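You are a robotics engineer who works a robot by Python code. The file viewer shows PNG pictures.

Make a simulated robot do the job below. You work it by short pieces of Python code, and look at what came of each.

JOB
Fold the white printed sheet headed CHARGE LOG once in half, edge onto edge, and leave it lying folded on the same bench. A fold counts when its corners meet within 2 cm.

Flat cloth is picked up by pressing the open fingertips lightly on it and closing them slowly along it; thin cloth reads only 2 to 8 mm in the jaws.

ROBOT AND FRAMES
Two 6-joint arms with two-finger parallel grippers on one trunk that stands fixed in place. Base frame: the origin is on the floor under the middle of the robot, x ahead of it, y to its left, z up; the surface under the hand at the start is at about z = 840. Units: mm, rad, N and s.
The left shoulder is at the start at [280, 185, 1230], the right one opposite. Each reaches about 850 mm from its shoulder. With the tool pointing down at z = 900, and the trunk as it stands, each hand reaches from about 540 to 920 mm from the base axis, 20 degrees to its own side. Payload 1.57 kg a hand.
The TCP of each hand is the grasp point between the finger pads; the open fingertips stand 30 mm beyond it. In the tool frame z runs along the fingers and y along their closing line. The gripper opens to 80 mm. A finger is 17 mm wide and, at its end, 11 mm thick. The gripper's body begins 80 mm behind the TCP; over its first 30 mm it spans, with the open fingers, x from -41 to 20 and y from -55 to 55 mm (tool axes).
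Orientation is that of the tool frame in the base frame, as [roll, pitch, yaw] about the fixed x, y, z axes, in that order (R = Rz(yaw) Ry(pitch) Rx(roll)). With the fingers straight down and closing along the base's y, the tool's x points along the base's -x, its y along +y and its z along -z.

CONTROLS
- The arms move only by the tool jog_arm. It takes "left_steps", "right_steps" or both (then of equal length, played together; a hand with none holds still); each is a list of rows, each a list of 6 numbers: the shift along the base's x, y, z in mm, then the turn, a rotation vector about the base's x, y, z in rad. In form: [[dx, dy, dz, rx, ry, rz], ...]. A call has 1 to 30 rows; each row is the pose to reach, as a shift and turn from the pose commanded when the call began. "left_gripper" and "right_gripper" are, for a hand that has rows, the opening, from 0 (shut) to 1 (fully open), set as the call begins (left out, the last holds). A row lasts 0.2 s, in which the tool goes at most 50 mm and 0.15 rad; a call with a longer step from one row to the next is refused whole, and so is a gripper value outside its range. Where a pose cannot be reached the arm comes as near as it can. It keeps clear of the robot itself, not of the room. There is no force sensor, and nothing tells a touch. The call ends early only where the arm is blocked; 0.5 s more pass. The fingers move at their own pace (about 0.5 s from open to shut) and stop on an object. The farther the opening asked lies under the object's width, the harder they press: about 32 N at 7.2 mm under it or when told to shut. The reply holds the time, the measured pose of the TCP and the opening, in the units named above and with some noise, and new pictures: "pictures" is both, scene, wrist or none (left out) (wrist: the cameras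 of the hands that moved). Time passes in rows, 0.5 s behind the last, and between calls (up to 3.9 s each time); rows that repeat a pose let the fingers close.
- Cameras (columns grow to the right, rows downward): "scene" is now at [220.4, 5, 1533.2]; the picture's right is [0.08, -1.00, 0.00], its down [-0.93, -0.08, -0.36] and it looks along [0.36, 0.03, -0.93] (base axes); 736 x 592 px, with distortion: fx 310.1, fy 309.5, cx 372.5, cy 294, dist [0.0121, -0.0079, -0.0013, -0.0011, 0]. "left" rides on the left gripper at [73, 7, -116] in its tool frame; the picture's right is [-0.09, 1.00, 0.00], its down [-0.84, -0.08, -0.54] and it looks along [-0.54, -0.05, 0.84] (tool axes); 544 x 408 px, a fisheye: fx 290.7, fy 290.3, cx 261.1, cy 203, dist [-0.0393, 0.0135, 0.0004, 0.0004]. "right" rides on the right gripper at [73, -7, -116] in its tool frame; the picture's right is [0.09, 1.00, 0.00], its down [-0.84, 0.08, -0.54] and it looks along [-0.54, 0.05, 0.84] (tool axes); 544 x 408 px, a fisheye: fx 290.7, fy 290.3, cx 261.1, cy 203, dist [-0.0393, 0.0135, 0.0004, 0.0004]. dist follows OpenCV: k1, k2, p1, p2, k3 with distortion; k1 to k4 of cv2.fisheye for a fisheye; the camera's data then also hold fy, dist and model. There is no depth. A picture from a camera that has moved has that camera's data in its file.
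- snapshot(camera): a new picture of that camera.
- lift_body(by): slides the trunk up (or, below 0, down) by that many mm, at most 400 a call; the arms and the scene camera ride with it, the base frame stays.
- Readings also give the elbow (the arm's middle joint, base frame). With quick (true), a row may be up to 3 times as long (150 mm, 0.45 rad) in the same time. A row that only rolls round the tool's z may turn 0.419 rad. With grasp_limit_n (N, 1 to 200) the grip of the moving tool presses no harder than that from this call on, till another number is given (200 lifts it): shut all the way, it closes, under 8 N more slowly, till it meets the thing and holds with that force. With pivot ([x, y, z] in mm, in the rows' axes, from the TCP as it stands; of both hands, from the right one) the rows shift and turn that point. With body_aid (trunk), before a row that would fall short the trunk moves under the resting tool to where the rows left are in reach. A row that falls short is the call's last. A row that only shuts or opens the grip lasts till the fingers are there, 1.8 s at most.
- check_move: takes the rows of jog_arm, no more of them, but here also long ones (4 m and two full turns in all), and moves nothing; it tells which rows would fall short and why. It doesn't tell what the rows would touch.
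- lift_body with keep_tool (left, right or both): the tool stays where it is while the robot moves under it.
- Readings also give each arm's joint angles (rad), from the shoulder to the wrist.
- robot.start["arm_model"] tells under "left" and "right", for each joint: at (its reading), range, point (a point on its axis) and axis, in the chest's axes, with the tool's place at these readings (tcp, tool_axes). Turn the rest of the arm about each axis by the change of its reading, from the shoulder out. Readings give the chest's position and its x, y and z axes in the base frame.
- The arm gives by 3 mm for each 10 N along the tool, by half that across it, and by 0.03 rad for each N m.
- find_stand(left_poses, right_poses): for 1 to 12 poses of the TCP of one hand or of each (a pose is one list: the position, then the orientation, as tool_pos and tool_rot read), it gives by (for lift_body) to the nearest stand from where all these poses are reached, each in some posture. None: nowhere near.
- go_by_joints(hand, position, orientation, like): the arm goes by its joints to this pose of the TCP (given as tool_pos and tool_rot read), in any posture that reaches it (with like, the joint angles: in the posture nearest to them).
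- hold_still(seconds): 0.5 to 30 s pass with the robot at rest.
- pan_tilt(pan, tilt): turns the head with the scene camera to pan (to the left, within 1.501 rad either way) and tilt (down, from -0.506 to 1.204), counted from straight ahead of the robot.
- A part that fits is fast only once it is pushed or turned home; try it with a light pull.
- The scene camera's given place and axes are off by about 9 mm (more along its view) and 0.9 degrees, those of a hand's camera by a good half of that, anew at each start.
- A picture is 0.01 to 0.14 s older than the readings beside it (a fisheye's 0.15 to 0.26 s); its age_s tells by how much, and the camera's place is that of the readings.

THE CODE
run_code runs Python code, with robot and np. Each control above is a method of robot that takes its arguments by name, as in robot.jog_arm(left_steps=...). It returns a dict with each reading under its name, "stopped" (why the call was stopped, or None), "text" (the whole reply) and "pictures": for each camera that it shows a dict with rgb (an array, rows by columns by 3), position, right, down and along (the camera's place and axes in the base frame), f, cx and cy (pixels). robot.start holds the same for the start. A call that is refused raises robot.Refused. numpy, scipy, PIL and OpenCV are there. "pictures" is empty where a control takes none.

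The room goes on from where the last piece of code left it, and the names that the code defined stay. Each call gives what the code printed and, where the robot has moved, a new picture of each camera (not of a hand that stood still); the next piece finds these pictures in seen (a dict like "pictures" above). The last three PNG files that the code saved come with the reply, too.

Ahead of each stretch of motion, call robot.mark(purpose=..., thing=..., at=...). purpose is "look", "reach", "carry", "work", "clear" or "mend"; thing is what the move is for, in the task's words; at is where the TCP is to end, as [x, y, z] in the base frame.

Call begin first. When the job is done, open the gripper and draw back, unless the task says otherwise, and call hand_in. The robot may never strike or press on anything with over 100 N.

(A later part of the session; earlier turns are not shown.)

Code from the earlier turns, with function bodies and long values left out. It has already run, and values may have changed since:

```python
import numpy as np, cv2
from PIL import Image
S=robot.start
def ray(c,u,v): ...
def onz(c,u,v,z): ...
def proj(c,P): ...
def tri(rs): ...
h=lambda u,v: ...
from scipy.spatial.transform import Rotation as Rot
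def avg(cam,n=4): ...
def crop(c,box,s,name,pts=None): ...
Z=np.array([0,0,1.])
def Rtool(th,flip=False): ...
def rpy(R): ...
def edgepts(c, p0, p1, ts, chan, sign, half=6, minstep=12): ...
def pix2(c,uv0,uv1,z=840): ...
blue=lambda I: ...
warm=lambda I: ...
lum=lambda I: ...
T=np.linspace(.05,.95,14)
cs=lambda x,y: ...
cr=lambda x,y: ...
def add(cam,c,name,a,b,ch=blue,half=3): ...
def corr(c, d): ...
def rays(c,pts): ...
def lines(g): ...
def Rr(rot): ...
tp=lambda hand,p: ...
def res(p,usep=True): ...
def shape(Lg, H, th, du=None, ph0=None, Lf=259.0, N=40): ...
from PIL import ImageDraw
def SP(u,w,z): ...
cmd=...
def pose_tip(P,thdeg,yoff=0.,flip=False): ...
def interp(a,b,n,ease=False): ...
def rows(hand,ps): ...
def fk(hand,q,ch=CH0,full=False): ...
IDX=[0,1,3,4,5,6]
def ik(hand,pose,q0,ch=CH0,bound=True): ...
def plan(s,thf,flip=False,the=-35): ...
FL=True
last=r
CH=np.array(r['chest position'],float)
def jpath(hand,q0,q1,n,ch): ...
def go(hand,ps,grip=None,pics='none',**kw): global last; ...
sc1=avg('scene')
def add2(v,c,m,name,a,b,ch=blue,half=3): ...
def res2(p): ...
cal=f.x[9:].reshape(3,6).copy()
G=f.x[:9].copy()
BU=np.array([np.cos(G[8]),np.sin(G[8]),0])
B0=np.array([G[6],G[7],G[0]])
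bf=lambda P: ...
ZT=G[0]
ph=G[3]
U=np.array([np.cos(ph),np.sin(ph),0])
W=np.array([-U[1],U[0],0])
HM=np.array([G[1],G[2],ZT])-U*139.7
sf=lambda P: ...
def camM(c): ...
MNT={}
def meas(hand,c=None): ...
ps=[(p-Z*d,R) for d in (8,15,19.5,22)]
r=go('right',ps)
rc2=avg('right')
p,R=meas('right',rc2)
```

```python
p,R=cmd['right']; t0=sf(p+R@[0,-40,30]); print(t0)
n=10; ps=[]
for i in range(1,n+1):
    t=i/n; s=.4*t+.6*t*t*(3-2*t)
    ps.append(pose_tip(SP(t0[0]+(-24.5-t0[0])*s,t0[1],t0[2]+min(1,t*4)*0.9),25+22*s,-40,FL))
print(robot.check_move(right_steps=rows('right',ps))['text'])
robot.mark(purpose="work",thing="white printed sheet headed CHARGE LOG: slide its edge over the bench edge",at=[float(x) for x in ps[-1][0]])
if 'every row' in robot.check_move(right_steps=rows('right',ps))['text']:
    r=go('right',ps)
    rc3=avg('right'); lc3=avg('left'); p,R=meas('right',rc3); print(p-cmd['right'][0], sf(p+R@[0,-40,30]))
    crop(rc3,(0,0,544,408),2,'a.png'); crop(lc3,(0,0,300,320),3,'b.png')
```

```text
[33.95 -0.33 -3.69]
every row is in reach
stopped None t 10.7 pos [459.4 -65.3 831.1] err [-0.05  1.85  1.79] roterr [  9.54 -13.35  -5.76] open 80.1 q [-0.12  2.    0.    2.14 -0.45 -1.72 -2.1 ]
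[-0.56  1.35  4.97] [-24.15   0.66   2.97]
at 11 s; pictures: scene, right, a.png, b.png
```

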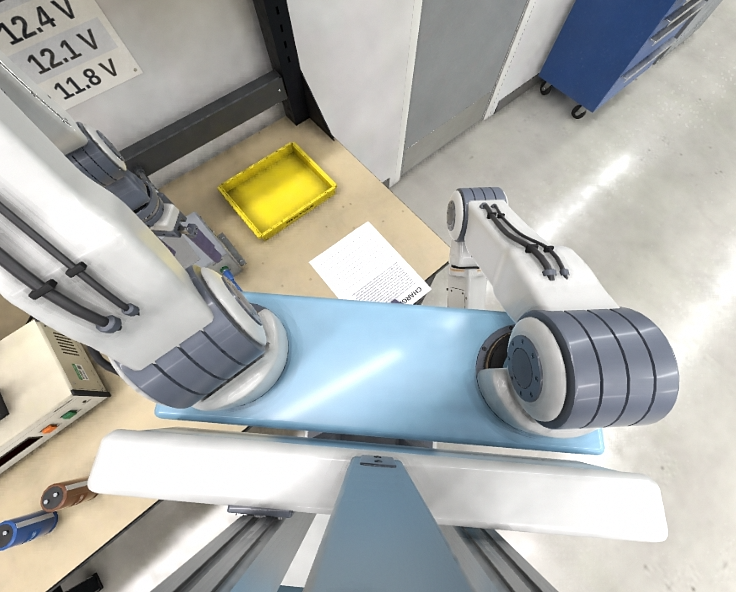

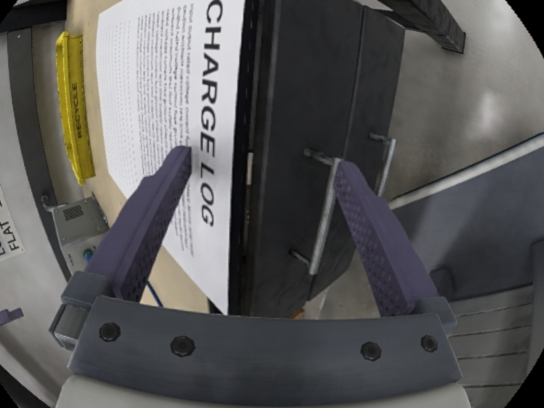

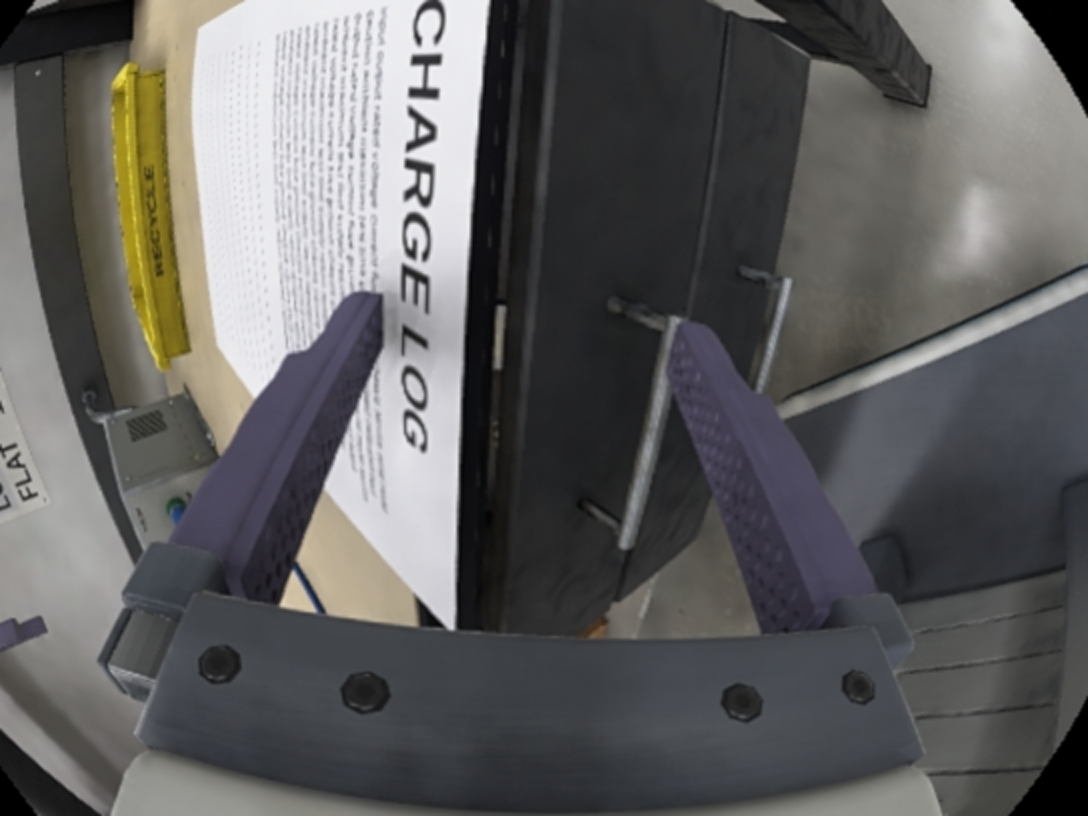

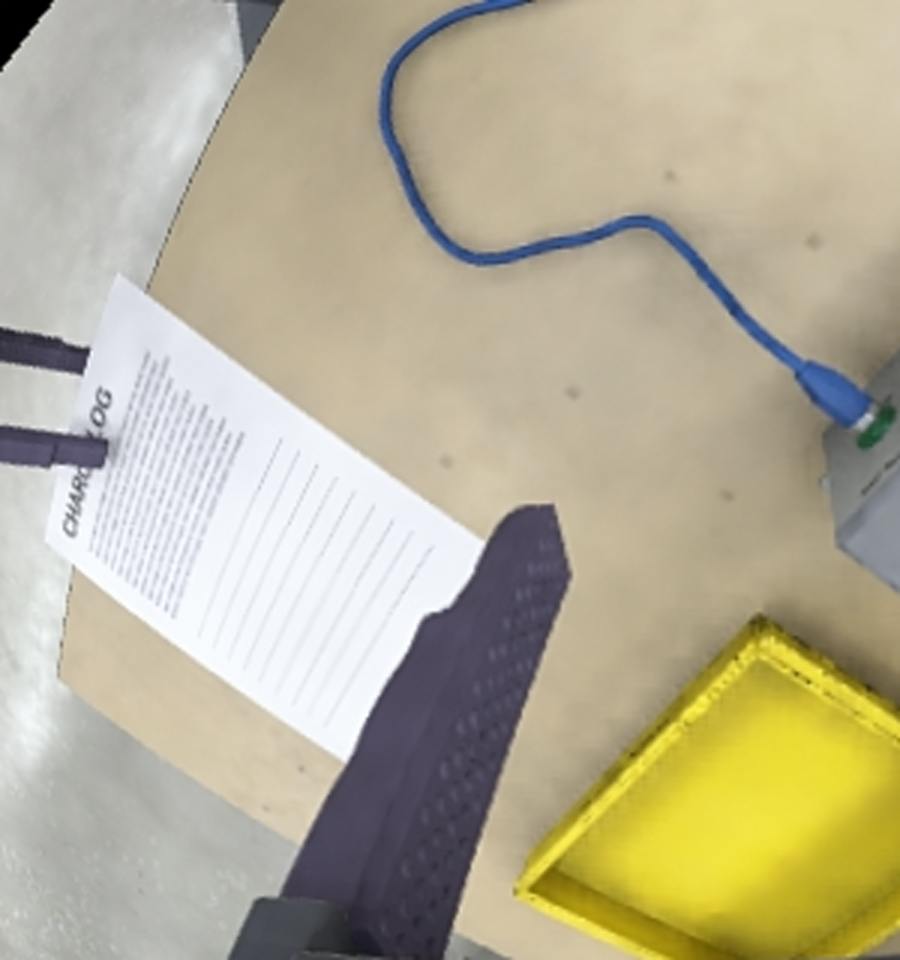

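```python
sc3=avg('scene')
cS,cR,cL=corr(sc3,cal[0]),corr(rc3,cal[1]),corr(lc3,cal[2])
c3=lambda x,y:((x+.5)/3-.5,(y+.5)/3-.5)
print('B',sf(onz(cL,*c3(119,272),ZT)),sf(onz(cR,*h(456,631),ZT)),sf(tri([ray(cL,*c3(119,272)),ray(cR,*h(456,631))])[0]))
print('A',sf(onz(cL,*c3(45,541),ZT)),sf(onz(cS,431,289,ZT)))
print('C',sf(onz(cS,308.5,261,ZT)),sf(onz(cR,*h(217,345),ZT)))
print('D',sf(onz(cS,368.5,222,ZT)),sf(onz(cR,*h(198,28),ZT)))
for uv in [(489,2),(478,130),(468,290),(462,400),(458,520)]: print(sf(onz(cR,*h(*uv),ZT)))
print('bench edge',sf(onz(cR,*h(415,592),ZT)),sf(onz(cL,*c3(148,291),ZT)),sf(onz(cL,*c3(73,568),ZT)))
```

```text
B [-55.15 107.63   0.  ] [-57.33 106.7    0.  ] [-56.17 107.48  -0.61]
A [ -53.9  -108.46    0.  ] [ -55.2  -106.32    0.  ]
C [222.71 108.65   0.  ] [235.8  116.13   0.  ]
D [ 218.93 -103.95    0.  ] [ 233.66 -107.46    0.  ]
[-55.66 -84.9    0.  ]
[-55.99 -56.73   0.  ]
[-56.57 -20.4    0.  ]
[-56.57   8.92   0.  ]
[-56.91  50.07   0.  ]
bench edge [-31.39 110.05   0.  ] [-30.19 109.72   0.  ] [ -23.62 -111.24    0.  ]
at 11 s; pictures: none, as the robot has not moved
```

```python
a=cmd['right']; b=pose_tip(SP(-22,0,9.5),47,0,FL)
ps=[(a[0]+Z*5+U*1,a[1])]+[(a[0]+Z*5+U*1+(b[0]-a[0]-Z*5-U*1)*t,b[1]) for t in (.3,.65,.9,1)]
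robot.mark(purpose="reach",thing="head edge of the CHARGE LOG sheet",at=[float(x) for x in b[0]])
r=go('right',ps)
p,R=meas('right'); print('tips centre',sf(p+R@[0,0,30]),sf(np.array(r['right_tool_pos'])+Rr(r['right_tool_rot'])@[0,0,30]))
crop(robot.snapshot(camera='right')['pictures']['right'],(0,0,544,408),2,'a.png')
```

```text
stopped None t 12.1 pos [479.5 -47.4 869.7] err [-1.6  -0.69 -1.15] roterr [-2.63 -0.09 -4.78] open 80.1 q [-0.34  1.85  0.    2.28 -0.3  -1.75 -1.91]
tips centre [-23.94   2.63  10.13] [-23.68   0.43   8.31]
at 12 s; pictures: scene, right, a.png
```

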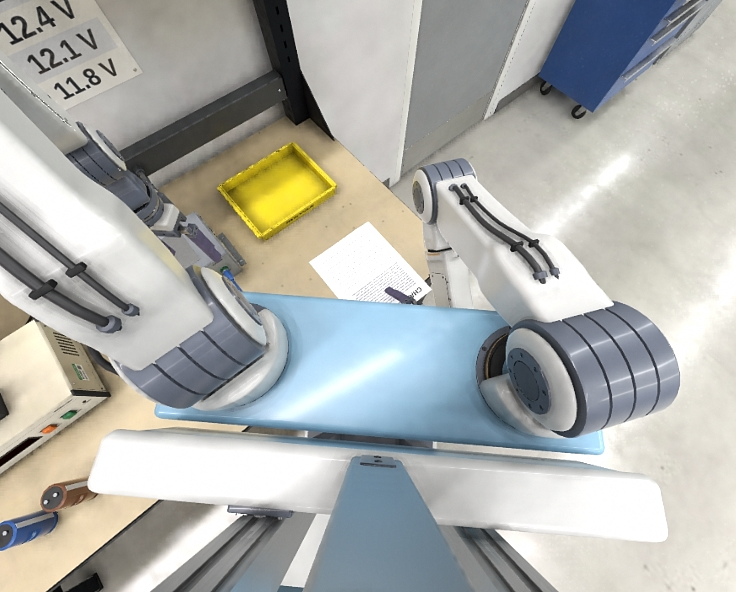

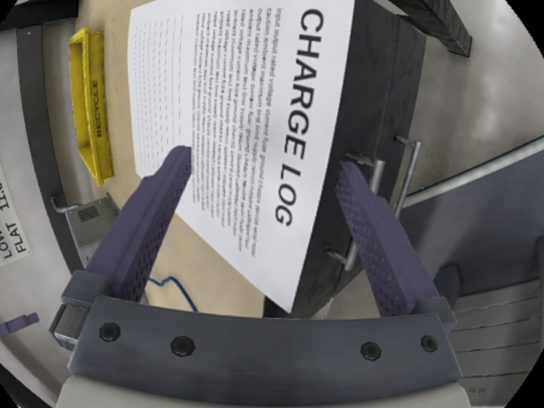

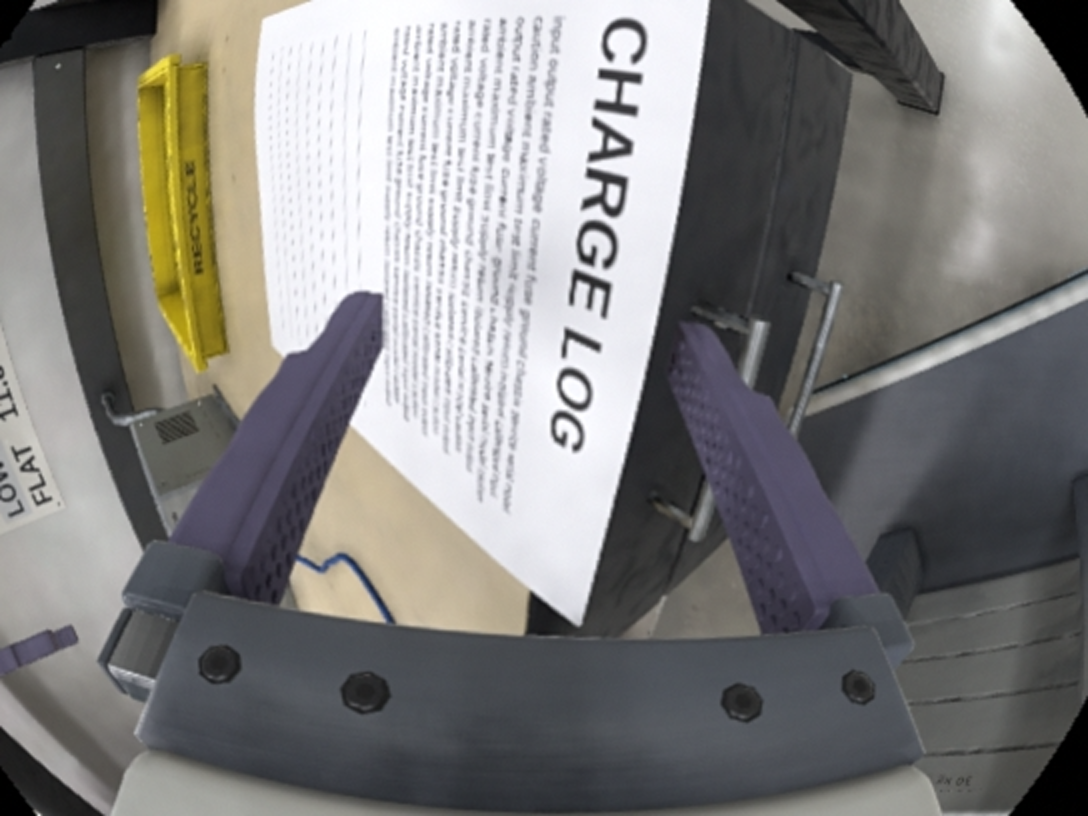

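```python
r=go('right',[cmd['right']],grip=0.0,grasp_limit_n=20)
rc4=avg('right'); lc4=avg('left'); sc4=avg('scene')
crop(rc4,(0,0,544,408),2,'a.png'); crop(lc4,(0,0,300,320),3,'b.png')
```

```text
stopped None t 15.6 pos [480.  -47.1 869.5] err [-1.1  -0.39 -1.35] roterr [-4.72  0.7  -1.78] open 1.5 q [-0.33  1.84  0.    2.28 -0.3  -1.75 -1.92]
at 16 s; pictures: scene, right, a.png, b.png
```

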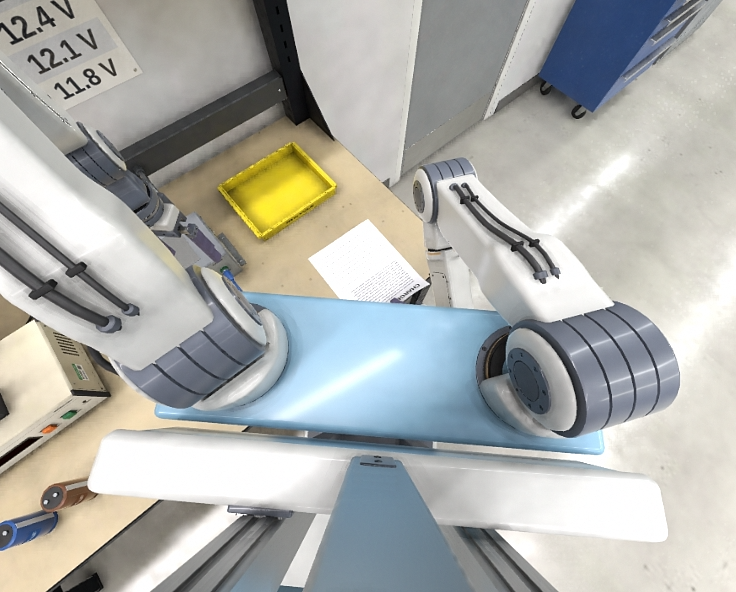

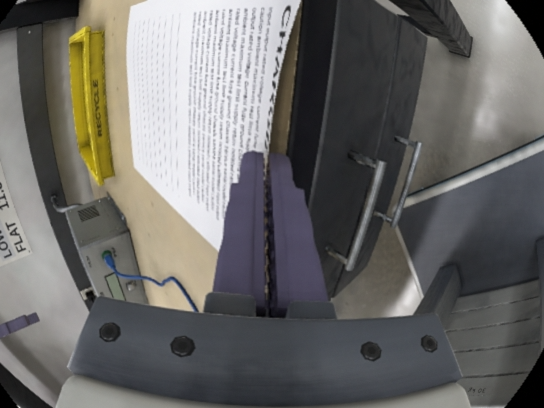

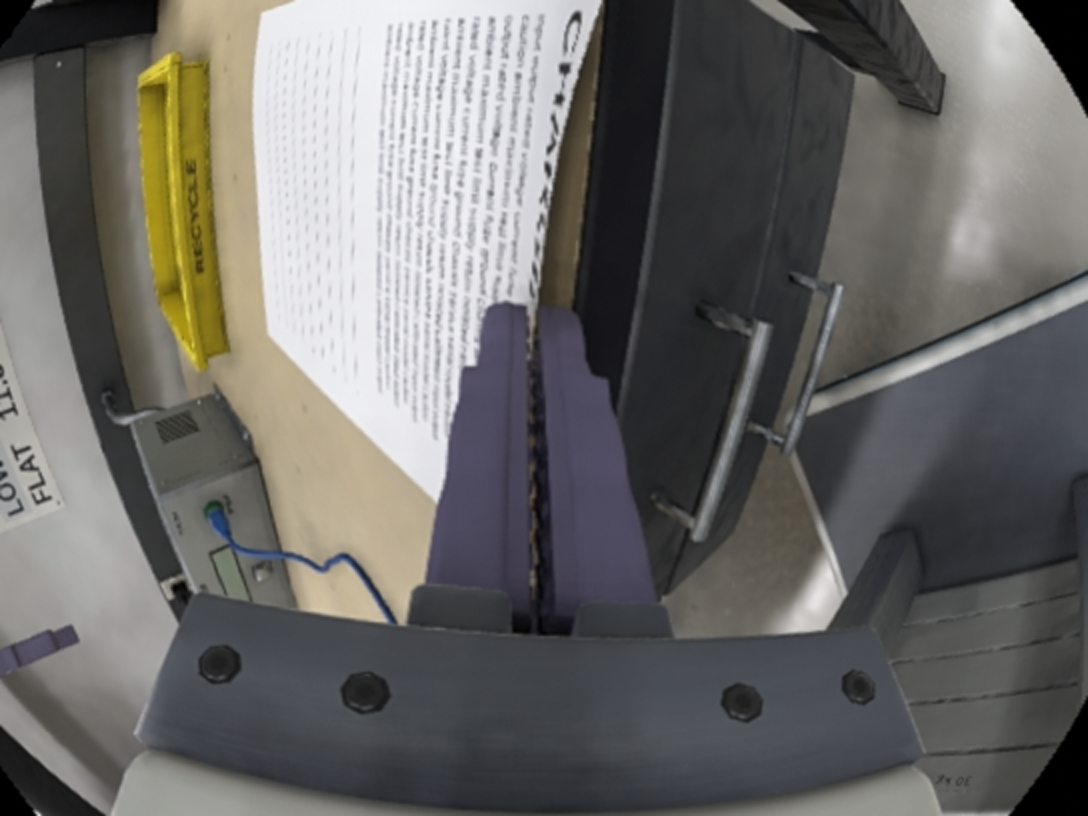

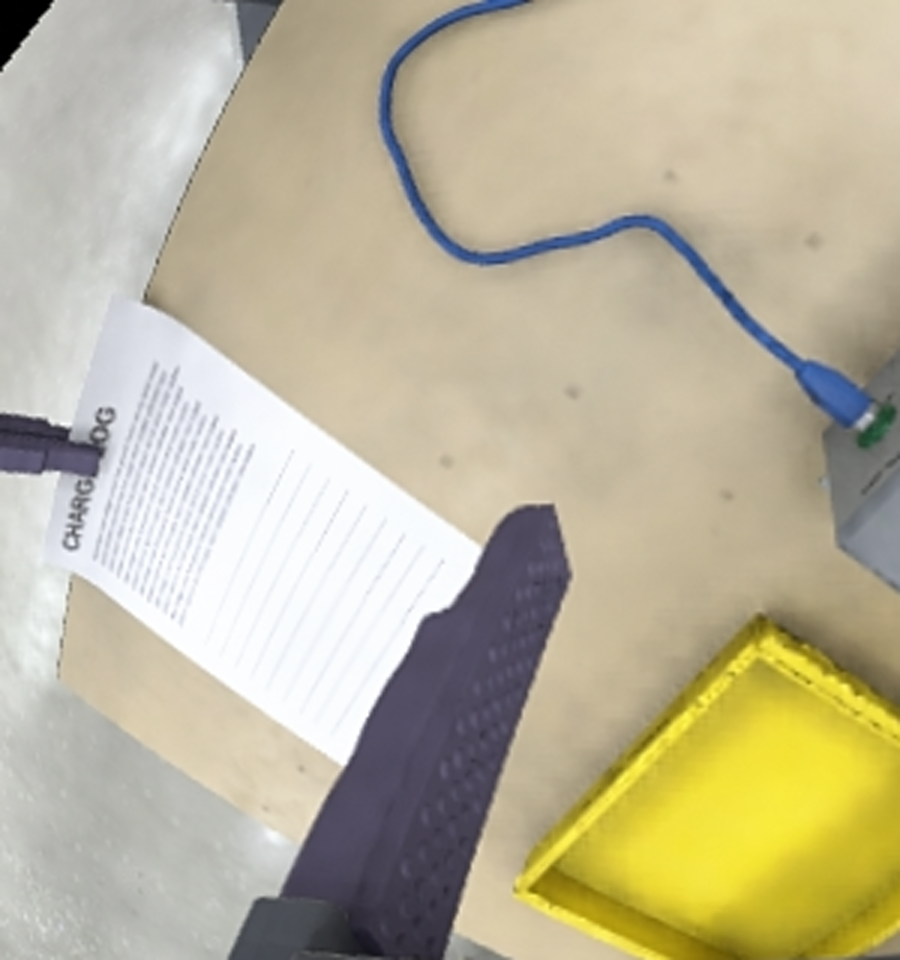

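```python
cS,cR,cL=corr(sc4,cal[0]),corr(rc4,cal[1]),corr(lc4,cal[2])
def lineon(c,a,b,z=None,half=3,ch=blue,ts=T):
    z=ZT if z is None else z
    p=edgepts(c,onz(c,*a,z),onz(c,*b,z),ts,ch,0,half,5); Q=np.array([sf(onz(c,*q,z)) for q in p]); return Q
def fitline(Q,axis):
    # axis 0: u as fn of w ; axis 1: w as fn of u
    k=np.polyfit(Q[:,1-axis],Q[:,axis],1); return k,np.std(np.polyval(k,Q[:,1-axis])-Q[:,axis])
with np.printoptions(precision=3):
  print('left edge L',fitline(lineon(cL,c3(190,333),c3(478,543)),1),'right edge L',fitline(lineon(cL,c3(110,592),c3(342,760)),1))
  print('far S',fitline(lineon(cS,(308,259),(368,219)),0),'left S',fitline(lineon(cS,(308,259),(338,297)),1),'right S',fitline(lineon(cS,(368,219),(415,272)),1))
  cS3=corr(sc3,cal[0]); print('before: far S',fitline(lineon(cS3,(308.5,261),(368.5,222)),0),'left S',fitline(lineon(cS3,(308.5,261),(338,297)),1))
  cS1=corr(sc1,cal[0]); print('start: far S',fitline(lineon(cS1,(299,247),(358,209)),0),'left S',fitline(lineon(cS1,(299,247),(338,297)),1))
crop(lc4,(0,80,90,210),9,'a.png'); crop(sc4,(290,200,450,320),7,'b.png')
```

```text
left edge L (array([ -0.002, 107.174]), np.float64(0.11975439212573112)) right edge L (array([  -0.001, -109.423]), np.float64(0.186015418008388))
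far S (array([ -0.001, 231.853]), np.float64(0.3223523871728876)) left S (array([ -0.006, 107.887]), np.float64(0.12893908069322732)) right S (array([  -0.005, -108.592]), np.float64(0.21464035759148747))
before: far S (array([ -0.018, 223.676]), np.float64(0.3722631525798945)) left S (array([  0.011, 108.309]), np.float64(0.12665381250217347))
start: far S (array([ -0.009, 279.727]), np.float64(0.43041055462356376)) left S (array([ -0.   , 108.175]), np.float64(0.11997124474496845))
at 16 s; pictures: a.png, b.png
```

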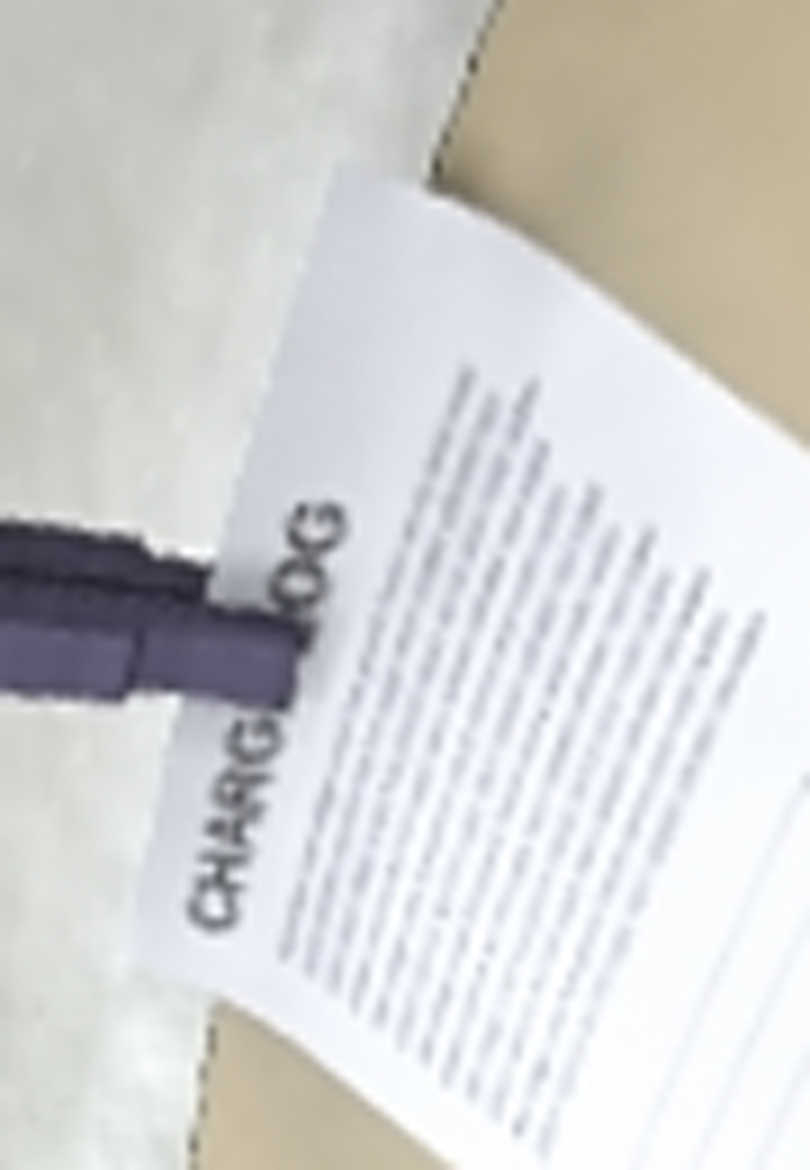

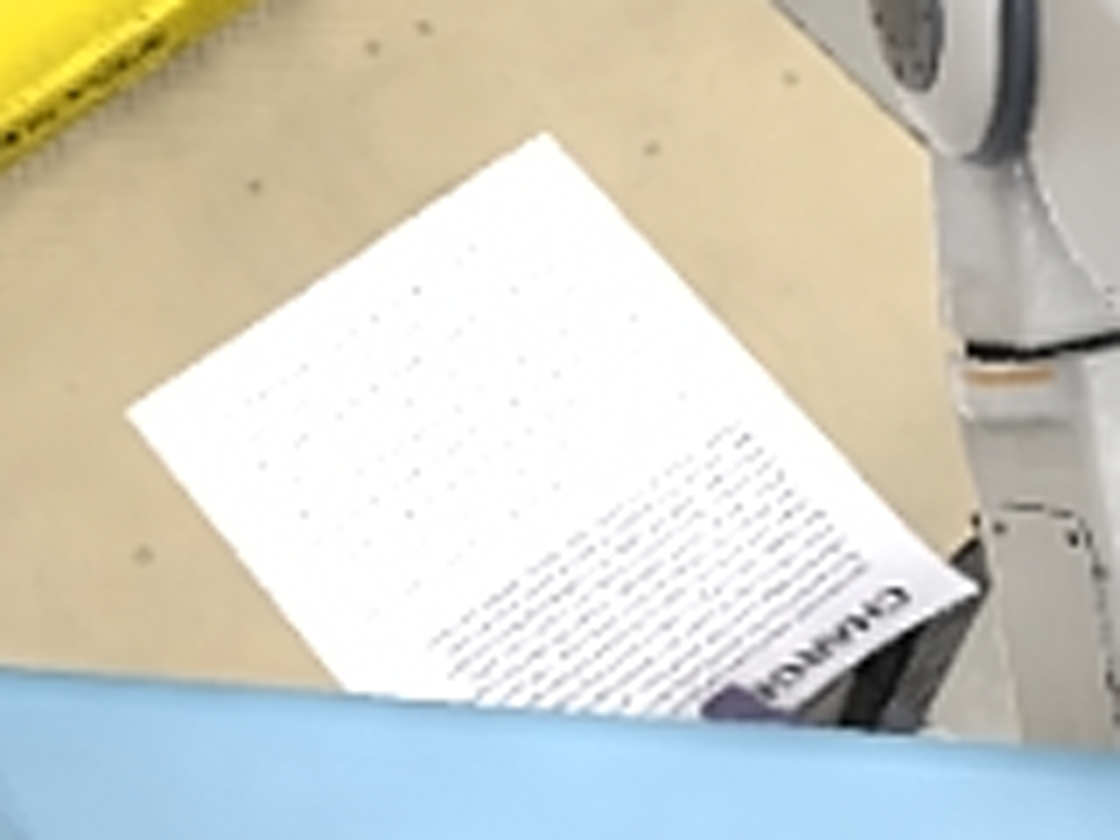

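```python
from scipy.interpolate import PchipInterpolator
def tip_path(keys,n,flip=True):
    K=np.array(keys,float) # u,w,z,th
    d=np.r_[0,np.cumsum(np.sqrt((np.diff(K[:,:3],axis=0)**2).sum(1)+(2.5*np.diff(K[:,3]))**2))]
    F=PchipInterpolator(d/d[-1],K); out=[]
    for i in range(1,n+1):
        t=i/n; k=F(.5*t+.5*t*t*(3-2*t)); out.append(pose_tip(SP(*k[:3]),k[3],0,flip))
    return out
ps=tip_path([(-22,0,9.5,47),(-22,0,35,38),(-20,0,62,28),(-15,0,100,13),(-8,0,128,0),(10,0,143,-14),(38,0,143,-27)],18)
q=np.array(last['right_joint angles'])
for p in ps:
    q,e=ik('right',p,q,CH); print(q[IDX],round(e,1))
t=robot.check_move(right_steps=rows('right',ps))['text']; print(t)
if 'every row' in t:
    robot.mark(purpose="work",thing="fold the CHARGE LOG sheet: lift its head edge",at=[float(x) for x in ps[-1][0]])
    r=go('right',ps)
    rc5=avg('right'); lc5=avg('left'); sc5=avg('scene')
    crop(rc5,(0,0,544,408),2,'a.png'); crop(lc5,(0,60,260,330),4,'b.png'); crop(sc5,(270,160,470,320),6,'c.png')
```

```text
[-0.35  1.8   2.32 -0.28 -1.72 -1.9 ] 0.0
[-0.38  1.74  2.37 -0.24 -1.67 -1.87] 0.0
[-0.42  1.67  2.42 -0.2  -1.6  -1.83] 0.0
[-0.45  1.58  2.47 -0.17 -1.5  -1.8 ] 0.0
[-0.49  1.48  2.51 -0.14 -1.38 -1.77] 0.0
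[-0.52  1.37  2.53 -0.11 -1.22 -1.74] 0.0
[-0.54  1.25  2.54 -0.09 -1.04 -1.71] 0.0
[-0.57  1.14  2.54 -0.07 -0.84 -1.69] 0.0
[-0.59  1.04  2.51 -0.06 -0.62 -1.68] 0.0
[-0.6   0.96  2.46 -0.05 -0.41 -1.67] 0.0
[-0.62  0.9   2.4  -0.02 -0.2  -1.68] 0.0
[-0.63  0.87  2.31 -0.6   0.01 -1.09] 0.0
[-0.64  0.87  2.21 -0.08  0.21 -1.6 ] 0.0
[-0.65  0.9   2.1  -0.06  0.38 -1.61] 0.0
[-0.65  0.94  1.99 -0.06  0.53 -1.61] 0.0
[-0.66  0.98  1.89 -0.05  0.65 -1.61] 0.0
[-0.66  1.02  1.8  -0.05  0.75 -1.61] 0.0
[-0.67  1.05  1.73 -0.05  0.84 -1.61] 0.0
every row is in reach
stopped None t 19.8 pos [ 549.9   18.4 1010.4] err [-1.41  0.28 -0.22] roterr [1.23 1.62 1.22] open 1.5 q [-0.67  1.05  0.    1.72 -0.04  0.84 -1.61]
at 20 s; pictures: scene, right, a.png, b.png, c.png
```

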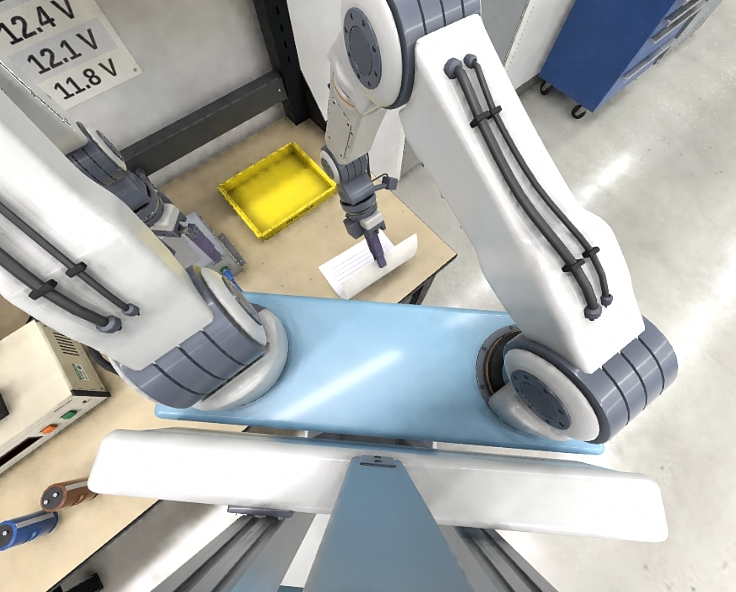

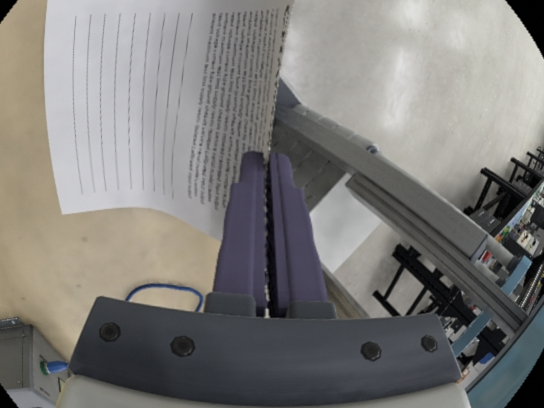

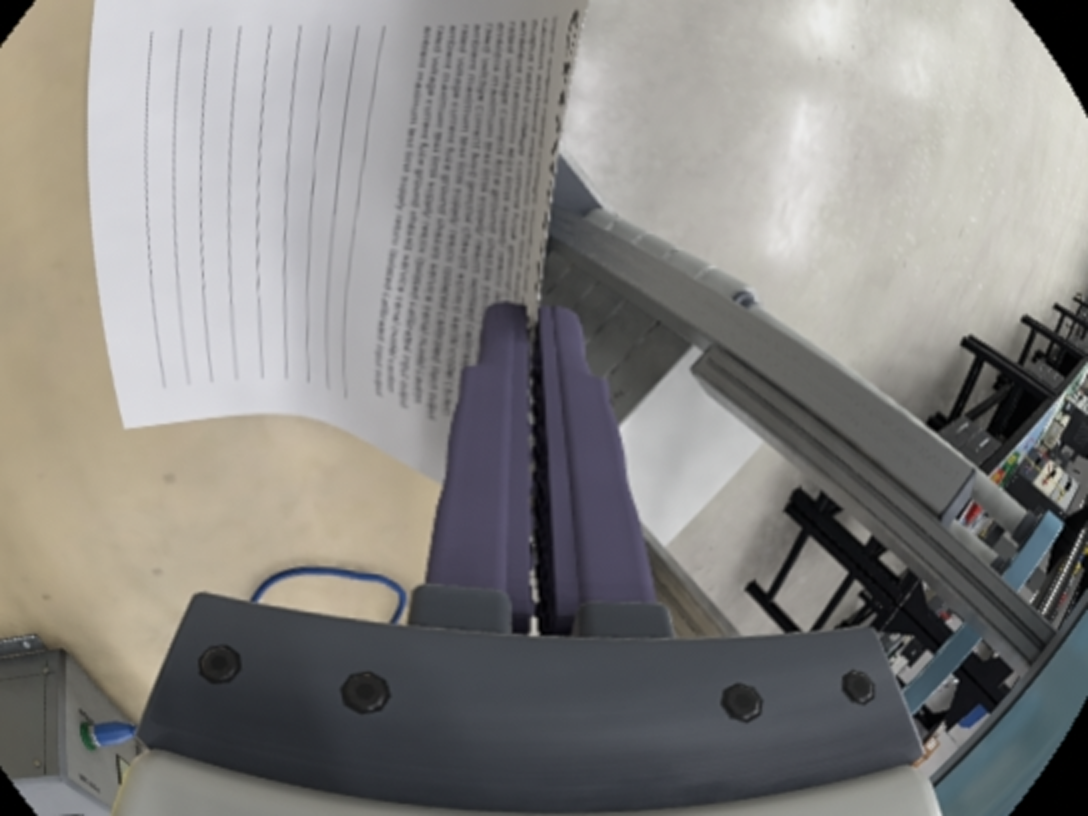

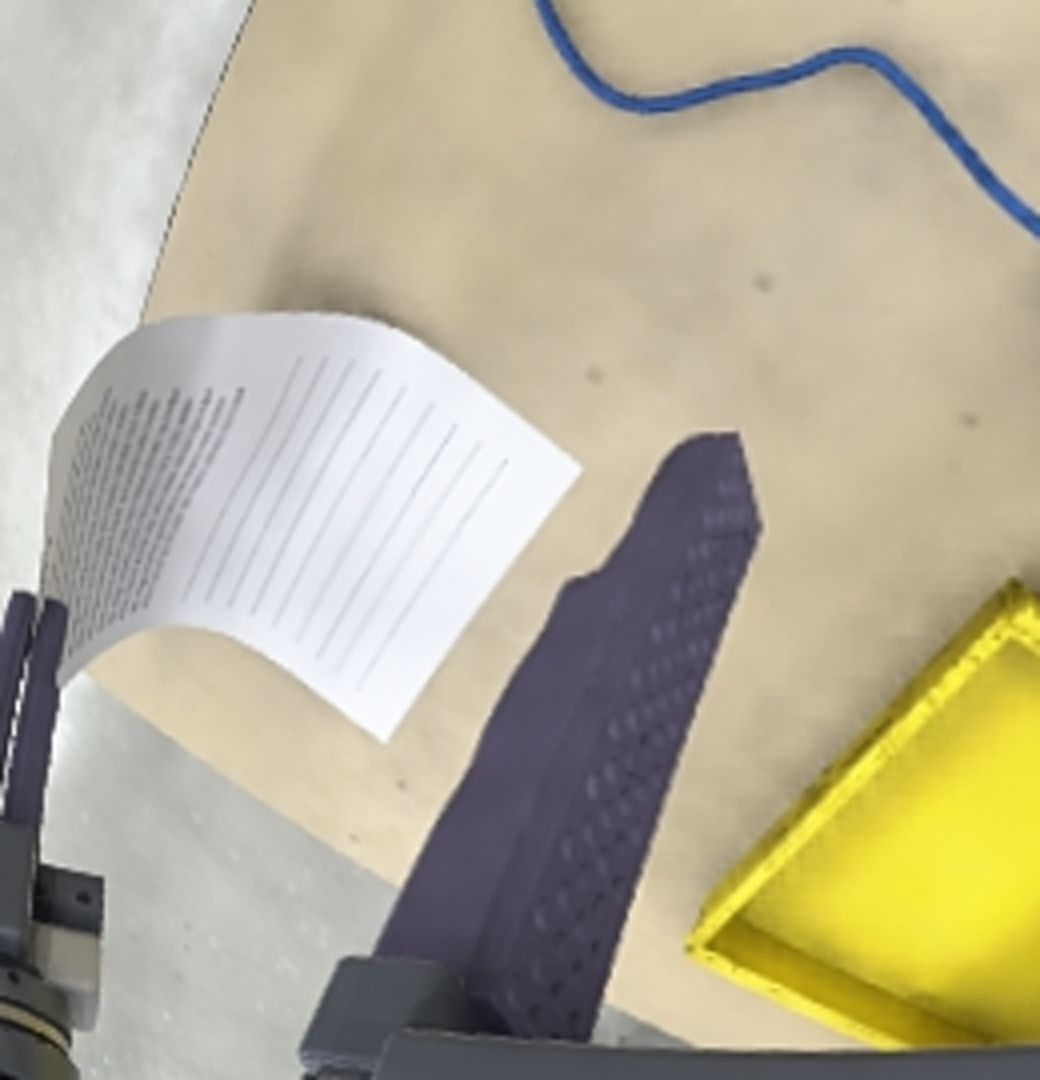

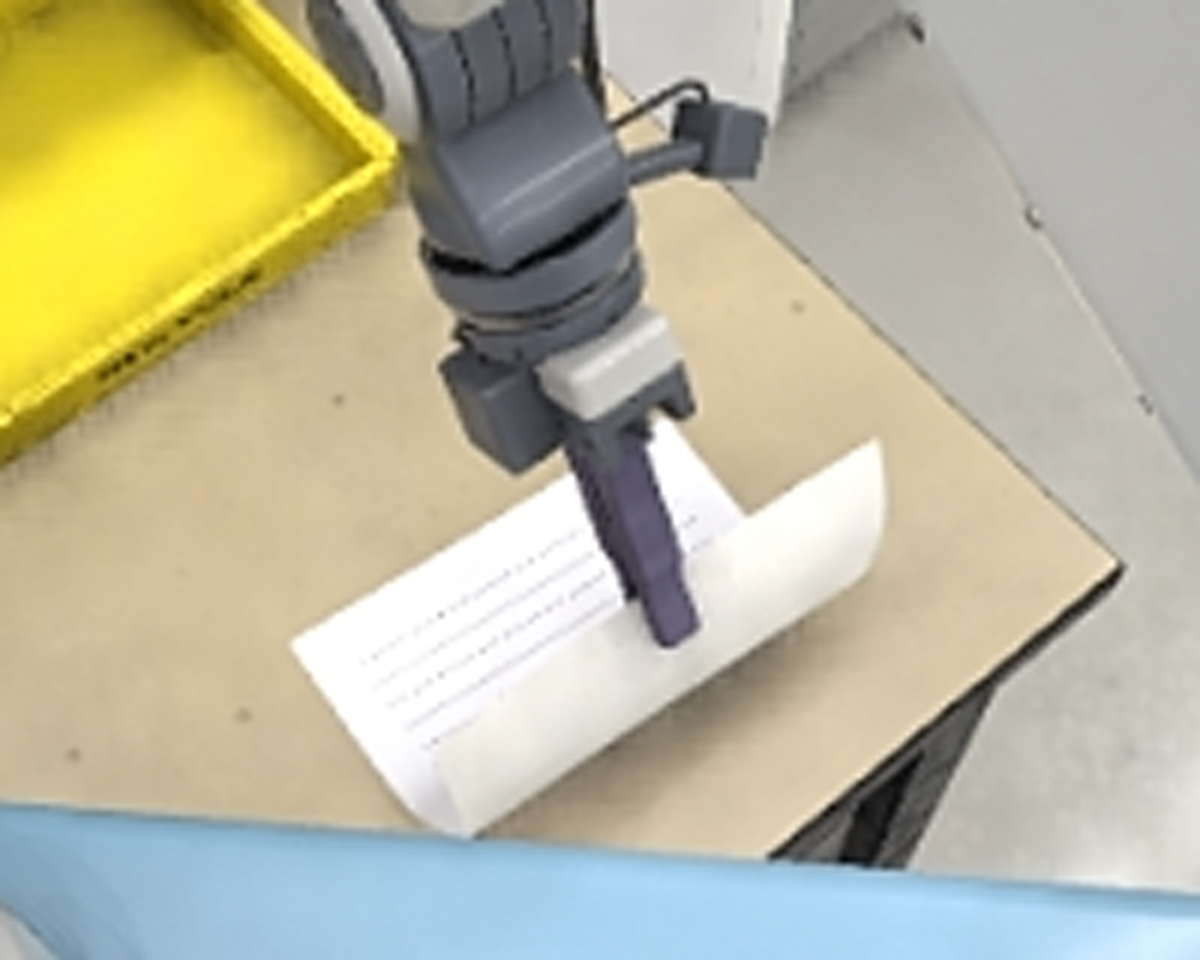

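```python
cS,cR,cL=corr(sc5,cal[0]),corr(rc5,cal[1]),corr(lc5,cal[2])
c4=lambda x,y:((x+.5)/4-.5,(y+.5)/4-.5+60)
def onw(c,uv,w):
    o,d=ray(c,*uv); return sf(o+d*((w-(o-HM)@W)/(d@W)))
with np.printoptions(precision=3):
  print('far L',fitline(lineon(cL,c4(582,468),c4(386,743)),0),'far R',fitline(lineon(cR,h(92,10),h(124,428)),0))
print('C',sf(onz(cL,*c4(582,468),ZT)),sf(onz(cR,*h(124,428),ZT)),'D',sf(onz(cL,*c4(386,743),ZT)))
prof=np.array([onw(cL,c4(*p),107)[[0,2]] for p in [(582,468),(480,385),(420,340),(380,320),(330,313),(260,312),(190,315),(140,326),(100,362),(65,410),(52,440)]]); print(prof.round(1).tolist())
prof2=np.array([onw(cL,c4(*p),-109)[[0,2]] for p in [(386,743),(300,675),(250,642),(200,626),(160,626),(120,643),(62,687)]]); print(prof2.round(1).tolist())
p,R=meas('right',rc5); tipm=sf(p+R@[0,0,30]); print(tipm)
im=Image.new('RGB',(1000,800),'white'); dr=ImageDraw.Draw(im)
for Lg,col in ((25,'green'),(40,'blue'),(60,'black'),(80,'orange')):
    ph_=None
    for H,th,du in [(60,35,None),(130,5,None),(tipm[2],-27,prof[0,0]-tipm[0])]:
        ph_,(x,z,fx,Nn,kap)=shape(Lg,H,np.radians(th),du,ph_,257.5)
    print(Lg,fx/Nn); dr.line([(100+4*(a+tipm[0]),750-4*b) for a,b in zip(x,z)],fill=col)
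for P_,col in((prof,'red'),(prof2,'magenta')):
    for a,b in P_: dr.ellipse([100+4*a-4,750-4*b-4,100+4*a+4,750-4*b+4],fill=col)
im.save('a.png')
```

```text
far L (array([  0.064, 184.783]), np.float64(0.10763978729587313)) far R (array([  0.066, 186.647]), np.float64(0.10099957024275183))
C [190.56  98.15   0.  ] [192.91  98.04   0.  ] D [ 177.85 -116.37    0.  ]
[[190.7, 12.7], [137.6, 7.7], [106.5, 7.4], [88.6, 12.8], [72.8, 29.0], [54.5, 54.5], [38.4, 80.1], [30.3, 100.8], [33.0, 126.1], [39.8, 151.8], [45.4, 164.3]]
[[178.1, 5.9], [120.7, 1.6], [88.7, 3.7], [62.3, 15.3], [45.8, 31.2], [35.7, 55.0], [27.8, 96.6]]
[ 40.24   2.35 144.19]
25 -0.2197449002750288
40 -0.23303585129608187
60 -0.23920694331730205
80 -0.20607140505092125
at 20 s; pictures: a.png
```

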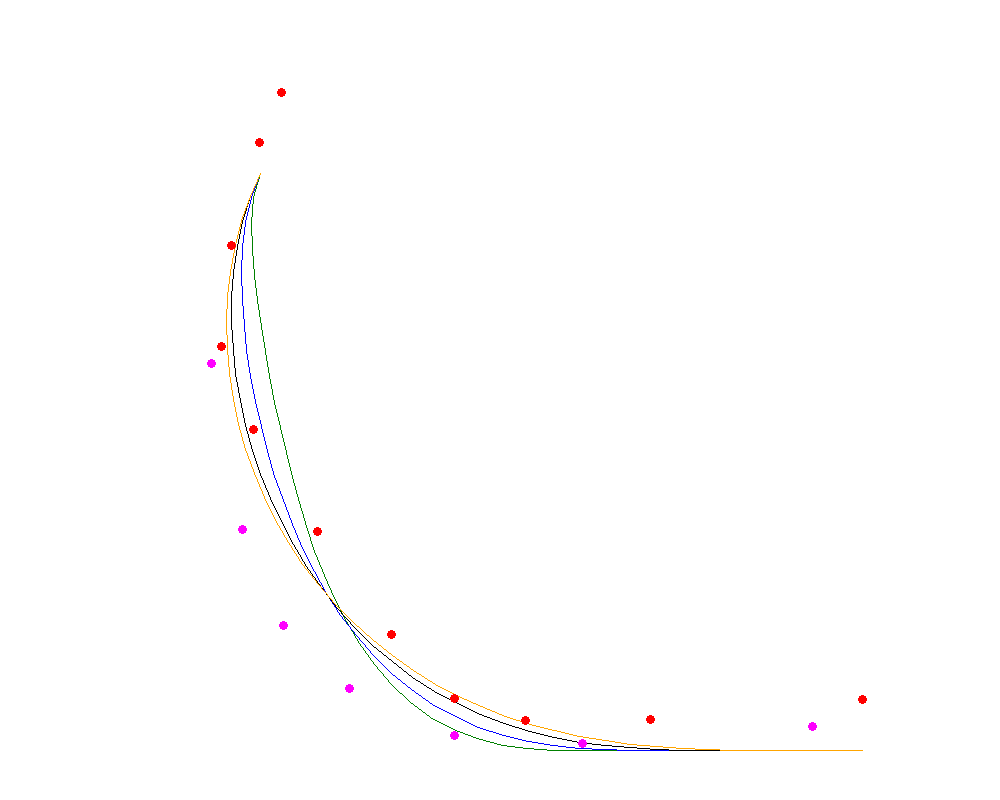

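```python
# new frame: origin at the middle of the far edge
U0,W0,HM0=U.copy(),W.copy(),HM.copy()
HM=SP(185.3,-9.3,0); ph=G[3]-0.065; U=np.array([np.cos(ph),np.sin(ph),0]); W=np.array([-U[1],U[0],0])
for dz in (-110,-135,-160):
  for th in (-32,-36,-40):
    q,e=ik('right',pose_tip(SP(-20,0,8),th,0,True),last['right_joint angles'],CH+Z*dz); print(dz,th,q[IDX],round(e,1))
robot.mark(purpose="work",thing="fold the CHARGE LOG sheet: head edge over onto the far edge",at=[float(x) for x in pose_tip(SP(-20,0,12),-36,0,True)[0]])
r=robot.lift_body(by=-135,keep_tool='both'); last=r; print(r['text']); CH=np.array(r['chest position'],float)
print(np.array(r['right_tool_pos'])-cmd['right'][0])
```

```text
-110 -32 [-0.66  1.53  0.66 -0.01  1.51 -1.59] 0.0
-110 -36 [-0.66  1.74  0.23 -0.01  1.79 -1.59] 1.6
-110 -40 [-0.66  1.75  0.23 -0.01  1.82 -1.59] 13.1
-135 -32 [-0.66  1.45  0.75 -0.01  1.5  -1.59] 0.0
-135 -36 [-0.66  1.6   0.46 -0.01  1.72 -1.59] 0.0
-135 -40 [-0.66  1.71  0.23 -0.01  1.87 -1.59] 8.5
-160 -32 [-0.66  1.38  0.81 -0.01  1.51 -1.59] 0.0
-160 -36 [-0.66  1.5   0.58 -0.01  1.69 -1.59] 0.0
-160 -40 [-0.66  1.67  0.23 -0.01  1.92 -1.59] 4.6
time: 22.8
left_tool_pos: [480.7, 376.1, 1112.1]
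left_tool_rot: [-3.141, 0.0, 3.141]
left_opening: 80.3
left_joint angles: [0.764, 0.063, 0.0, 2.351, 0.0, 0.73, -0.764]
left_elbow: [321.7, 224.7, 1530.6]
right_tool_pos: [550.2, 18.2, 1010.0]
right_tool_rot: [2.671, 0.001, -0.826]
right_opening: 1.5
right_joint angles: [-0.667, 0.719, 0.0, 1.808, -0.038, 1.086, -1.623]
right_elbow: [470.0, -31.5, 1431.7]
trunk travel left (down, up): [-800.0, 190.0]
chest position: [279.8, 0.0, 1204.3]
chest axes: [[1.0, 0.0, -0.0001], [0.0, 1.0, 0.0], [0.0001, 0.0, 1.0]]
head pan, tilt: [0.084, 1.201]
[-1.11  0.08 -0.62]
at 23 s; pictures: scene
```

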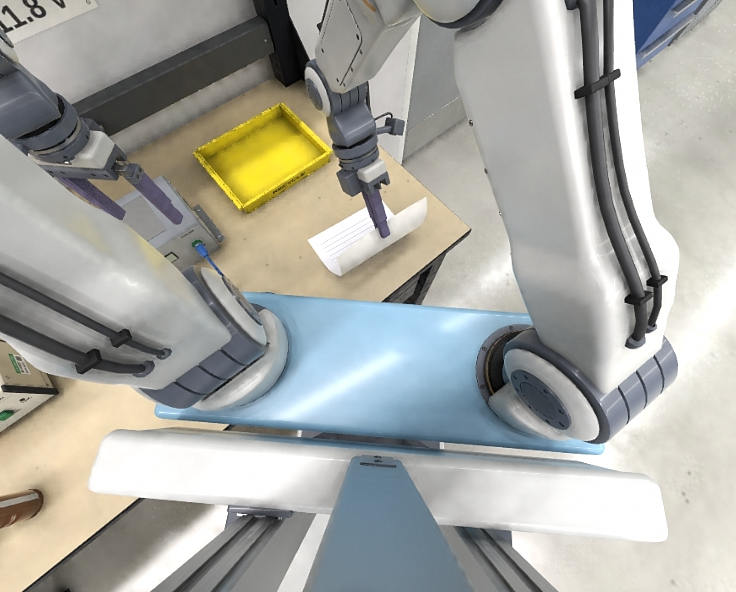

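```python
sc6=avg('scene'); lc6=avg('left'); rc6=avg('right')
crop(sc6,(290,170,450,300),7,'a.png'); crop(lc6,(0,100,180,290),6,'b.png')
```

```text
at 23 s; pictures: a.png, b.png
```

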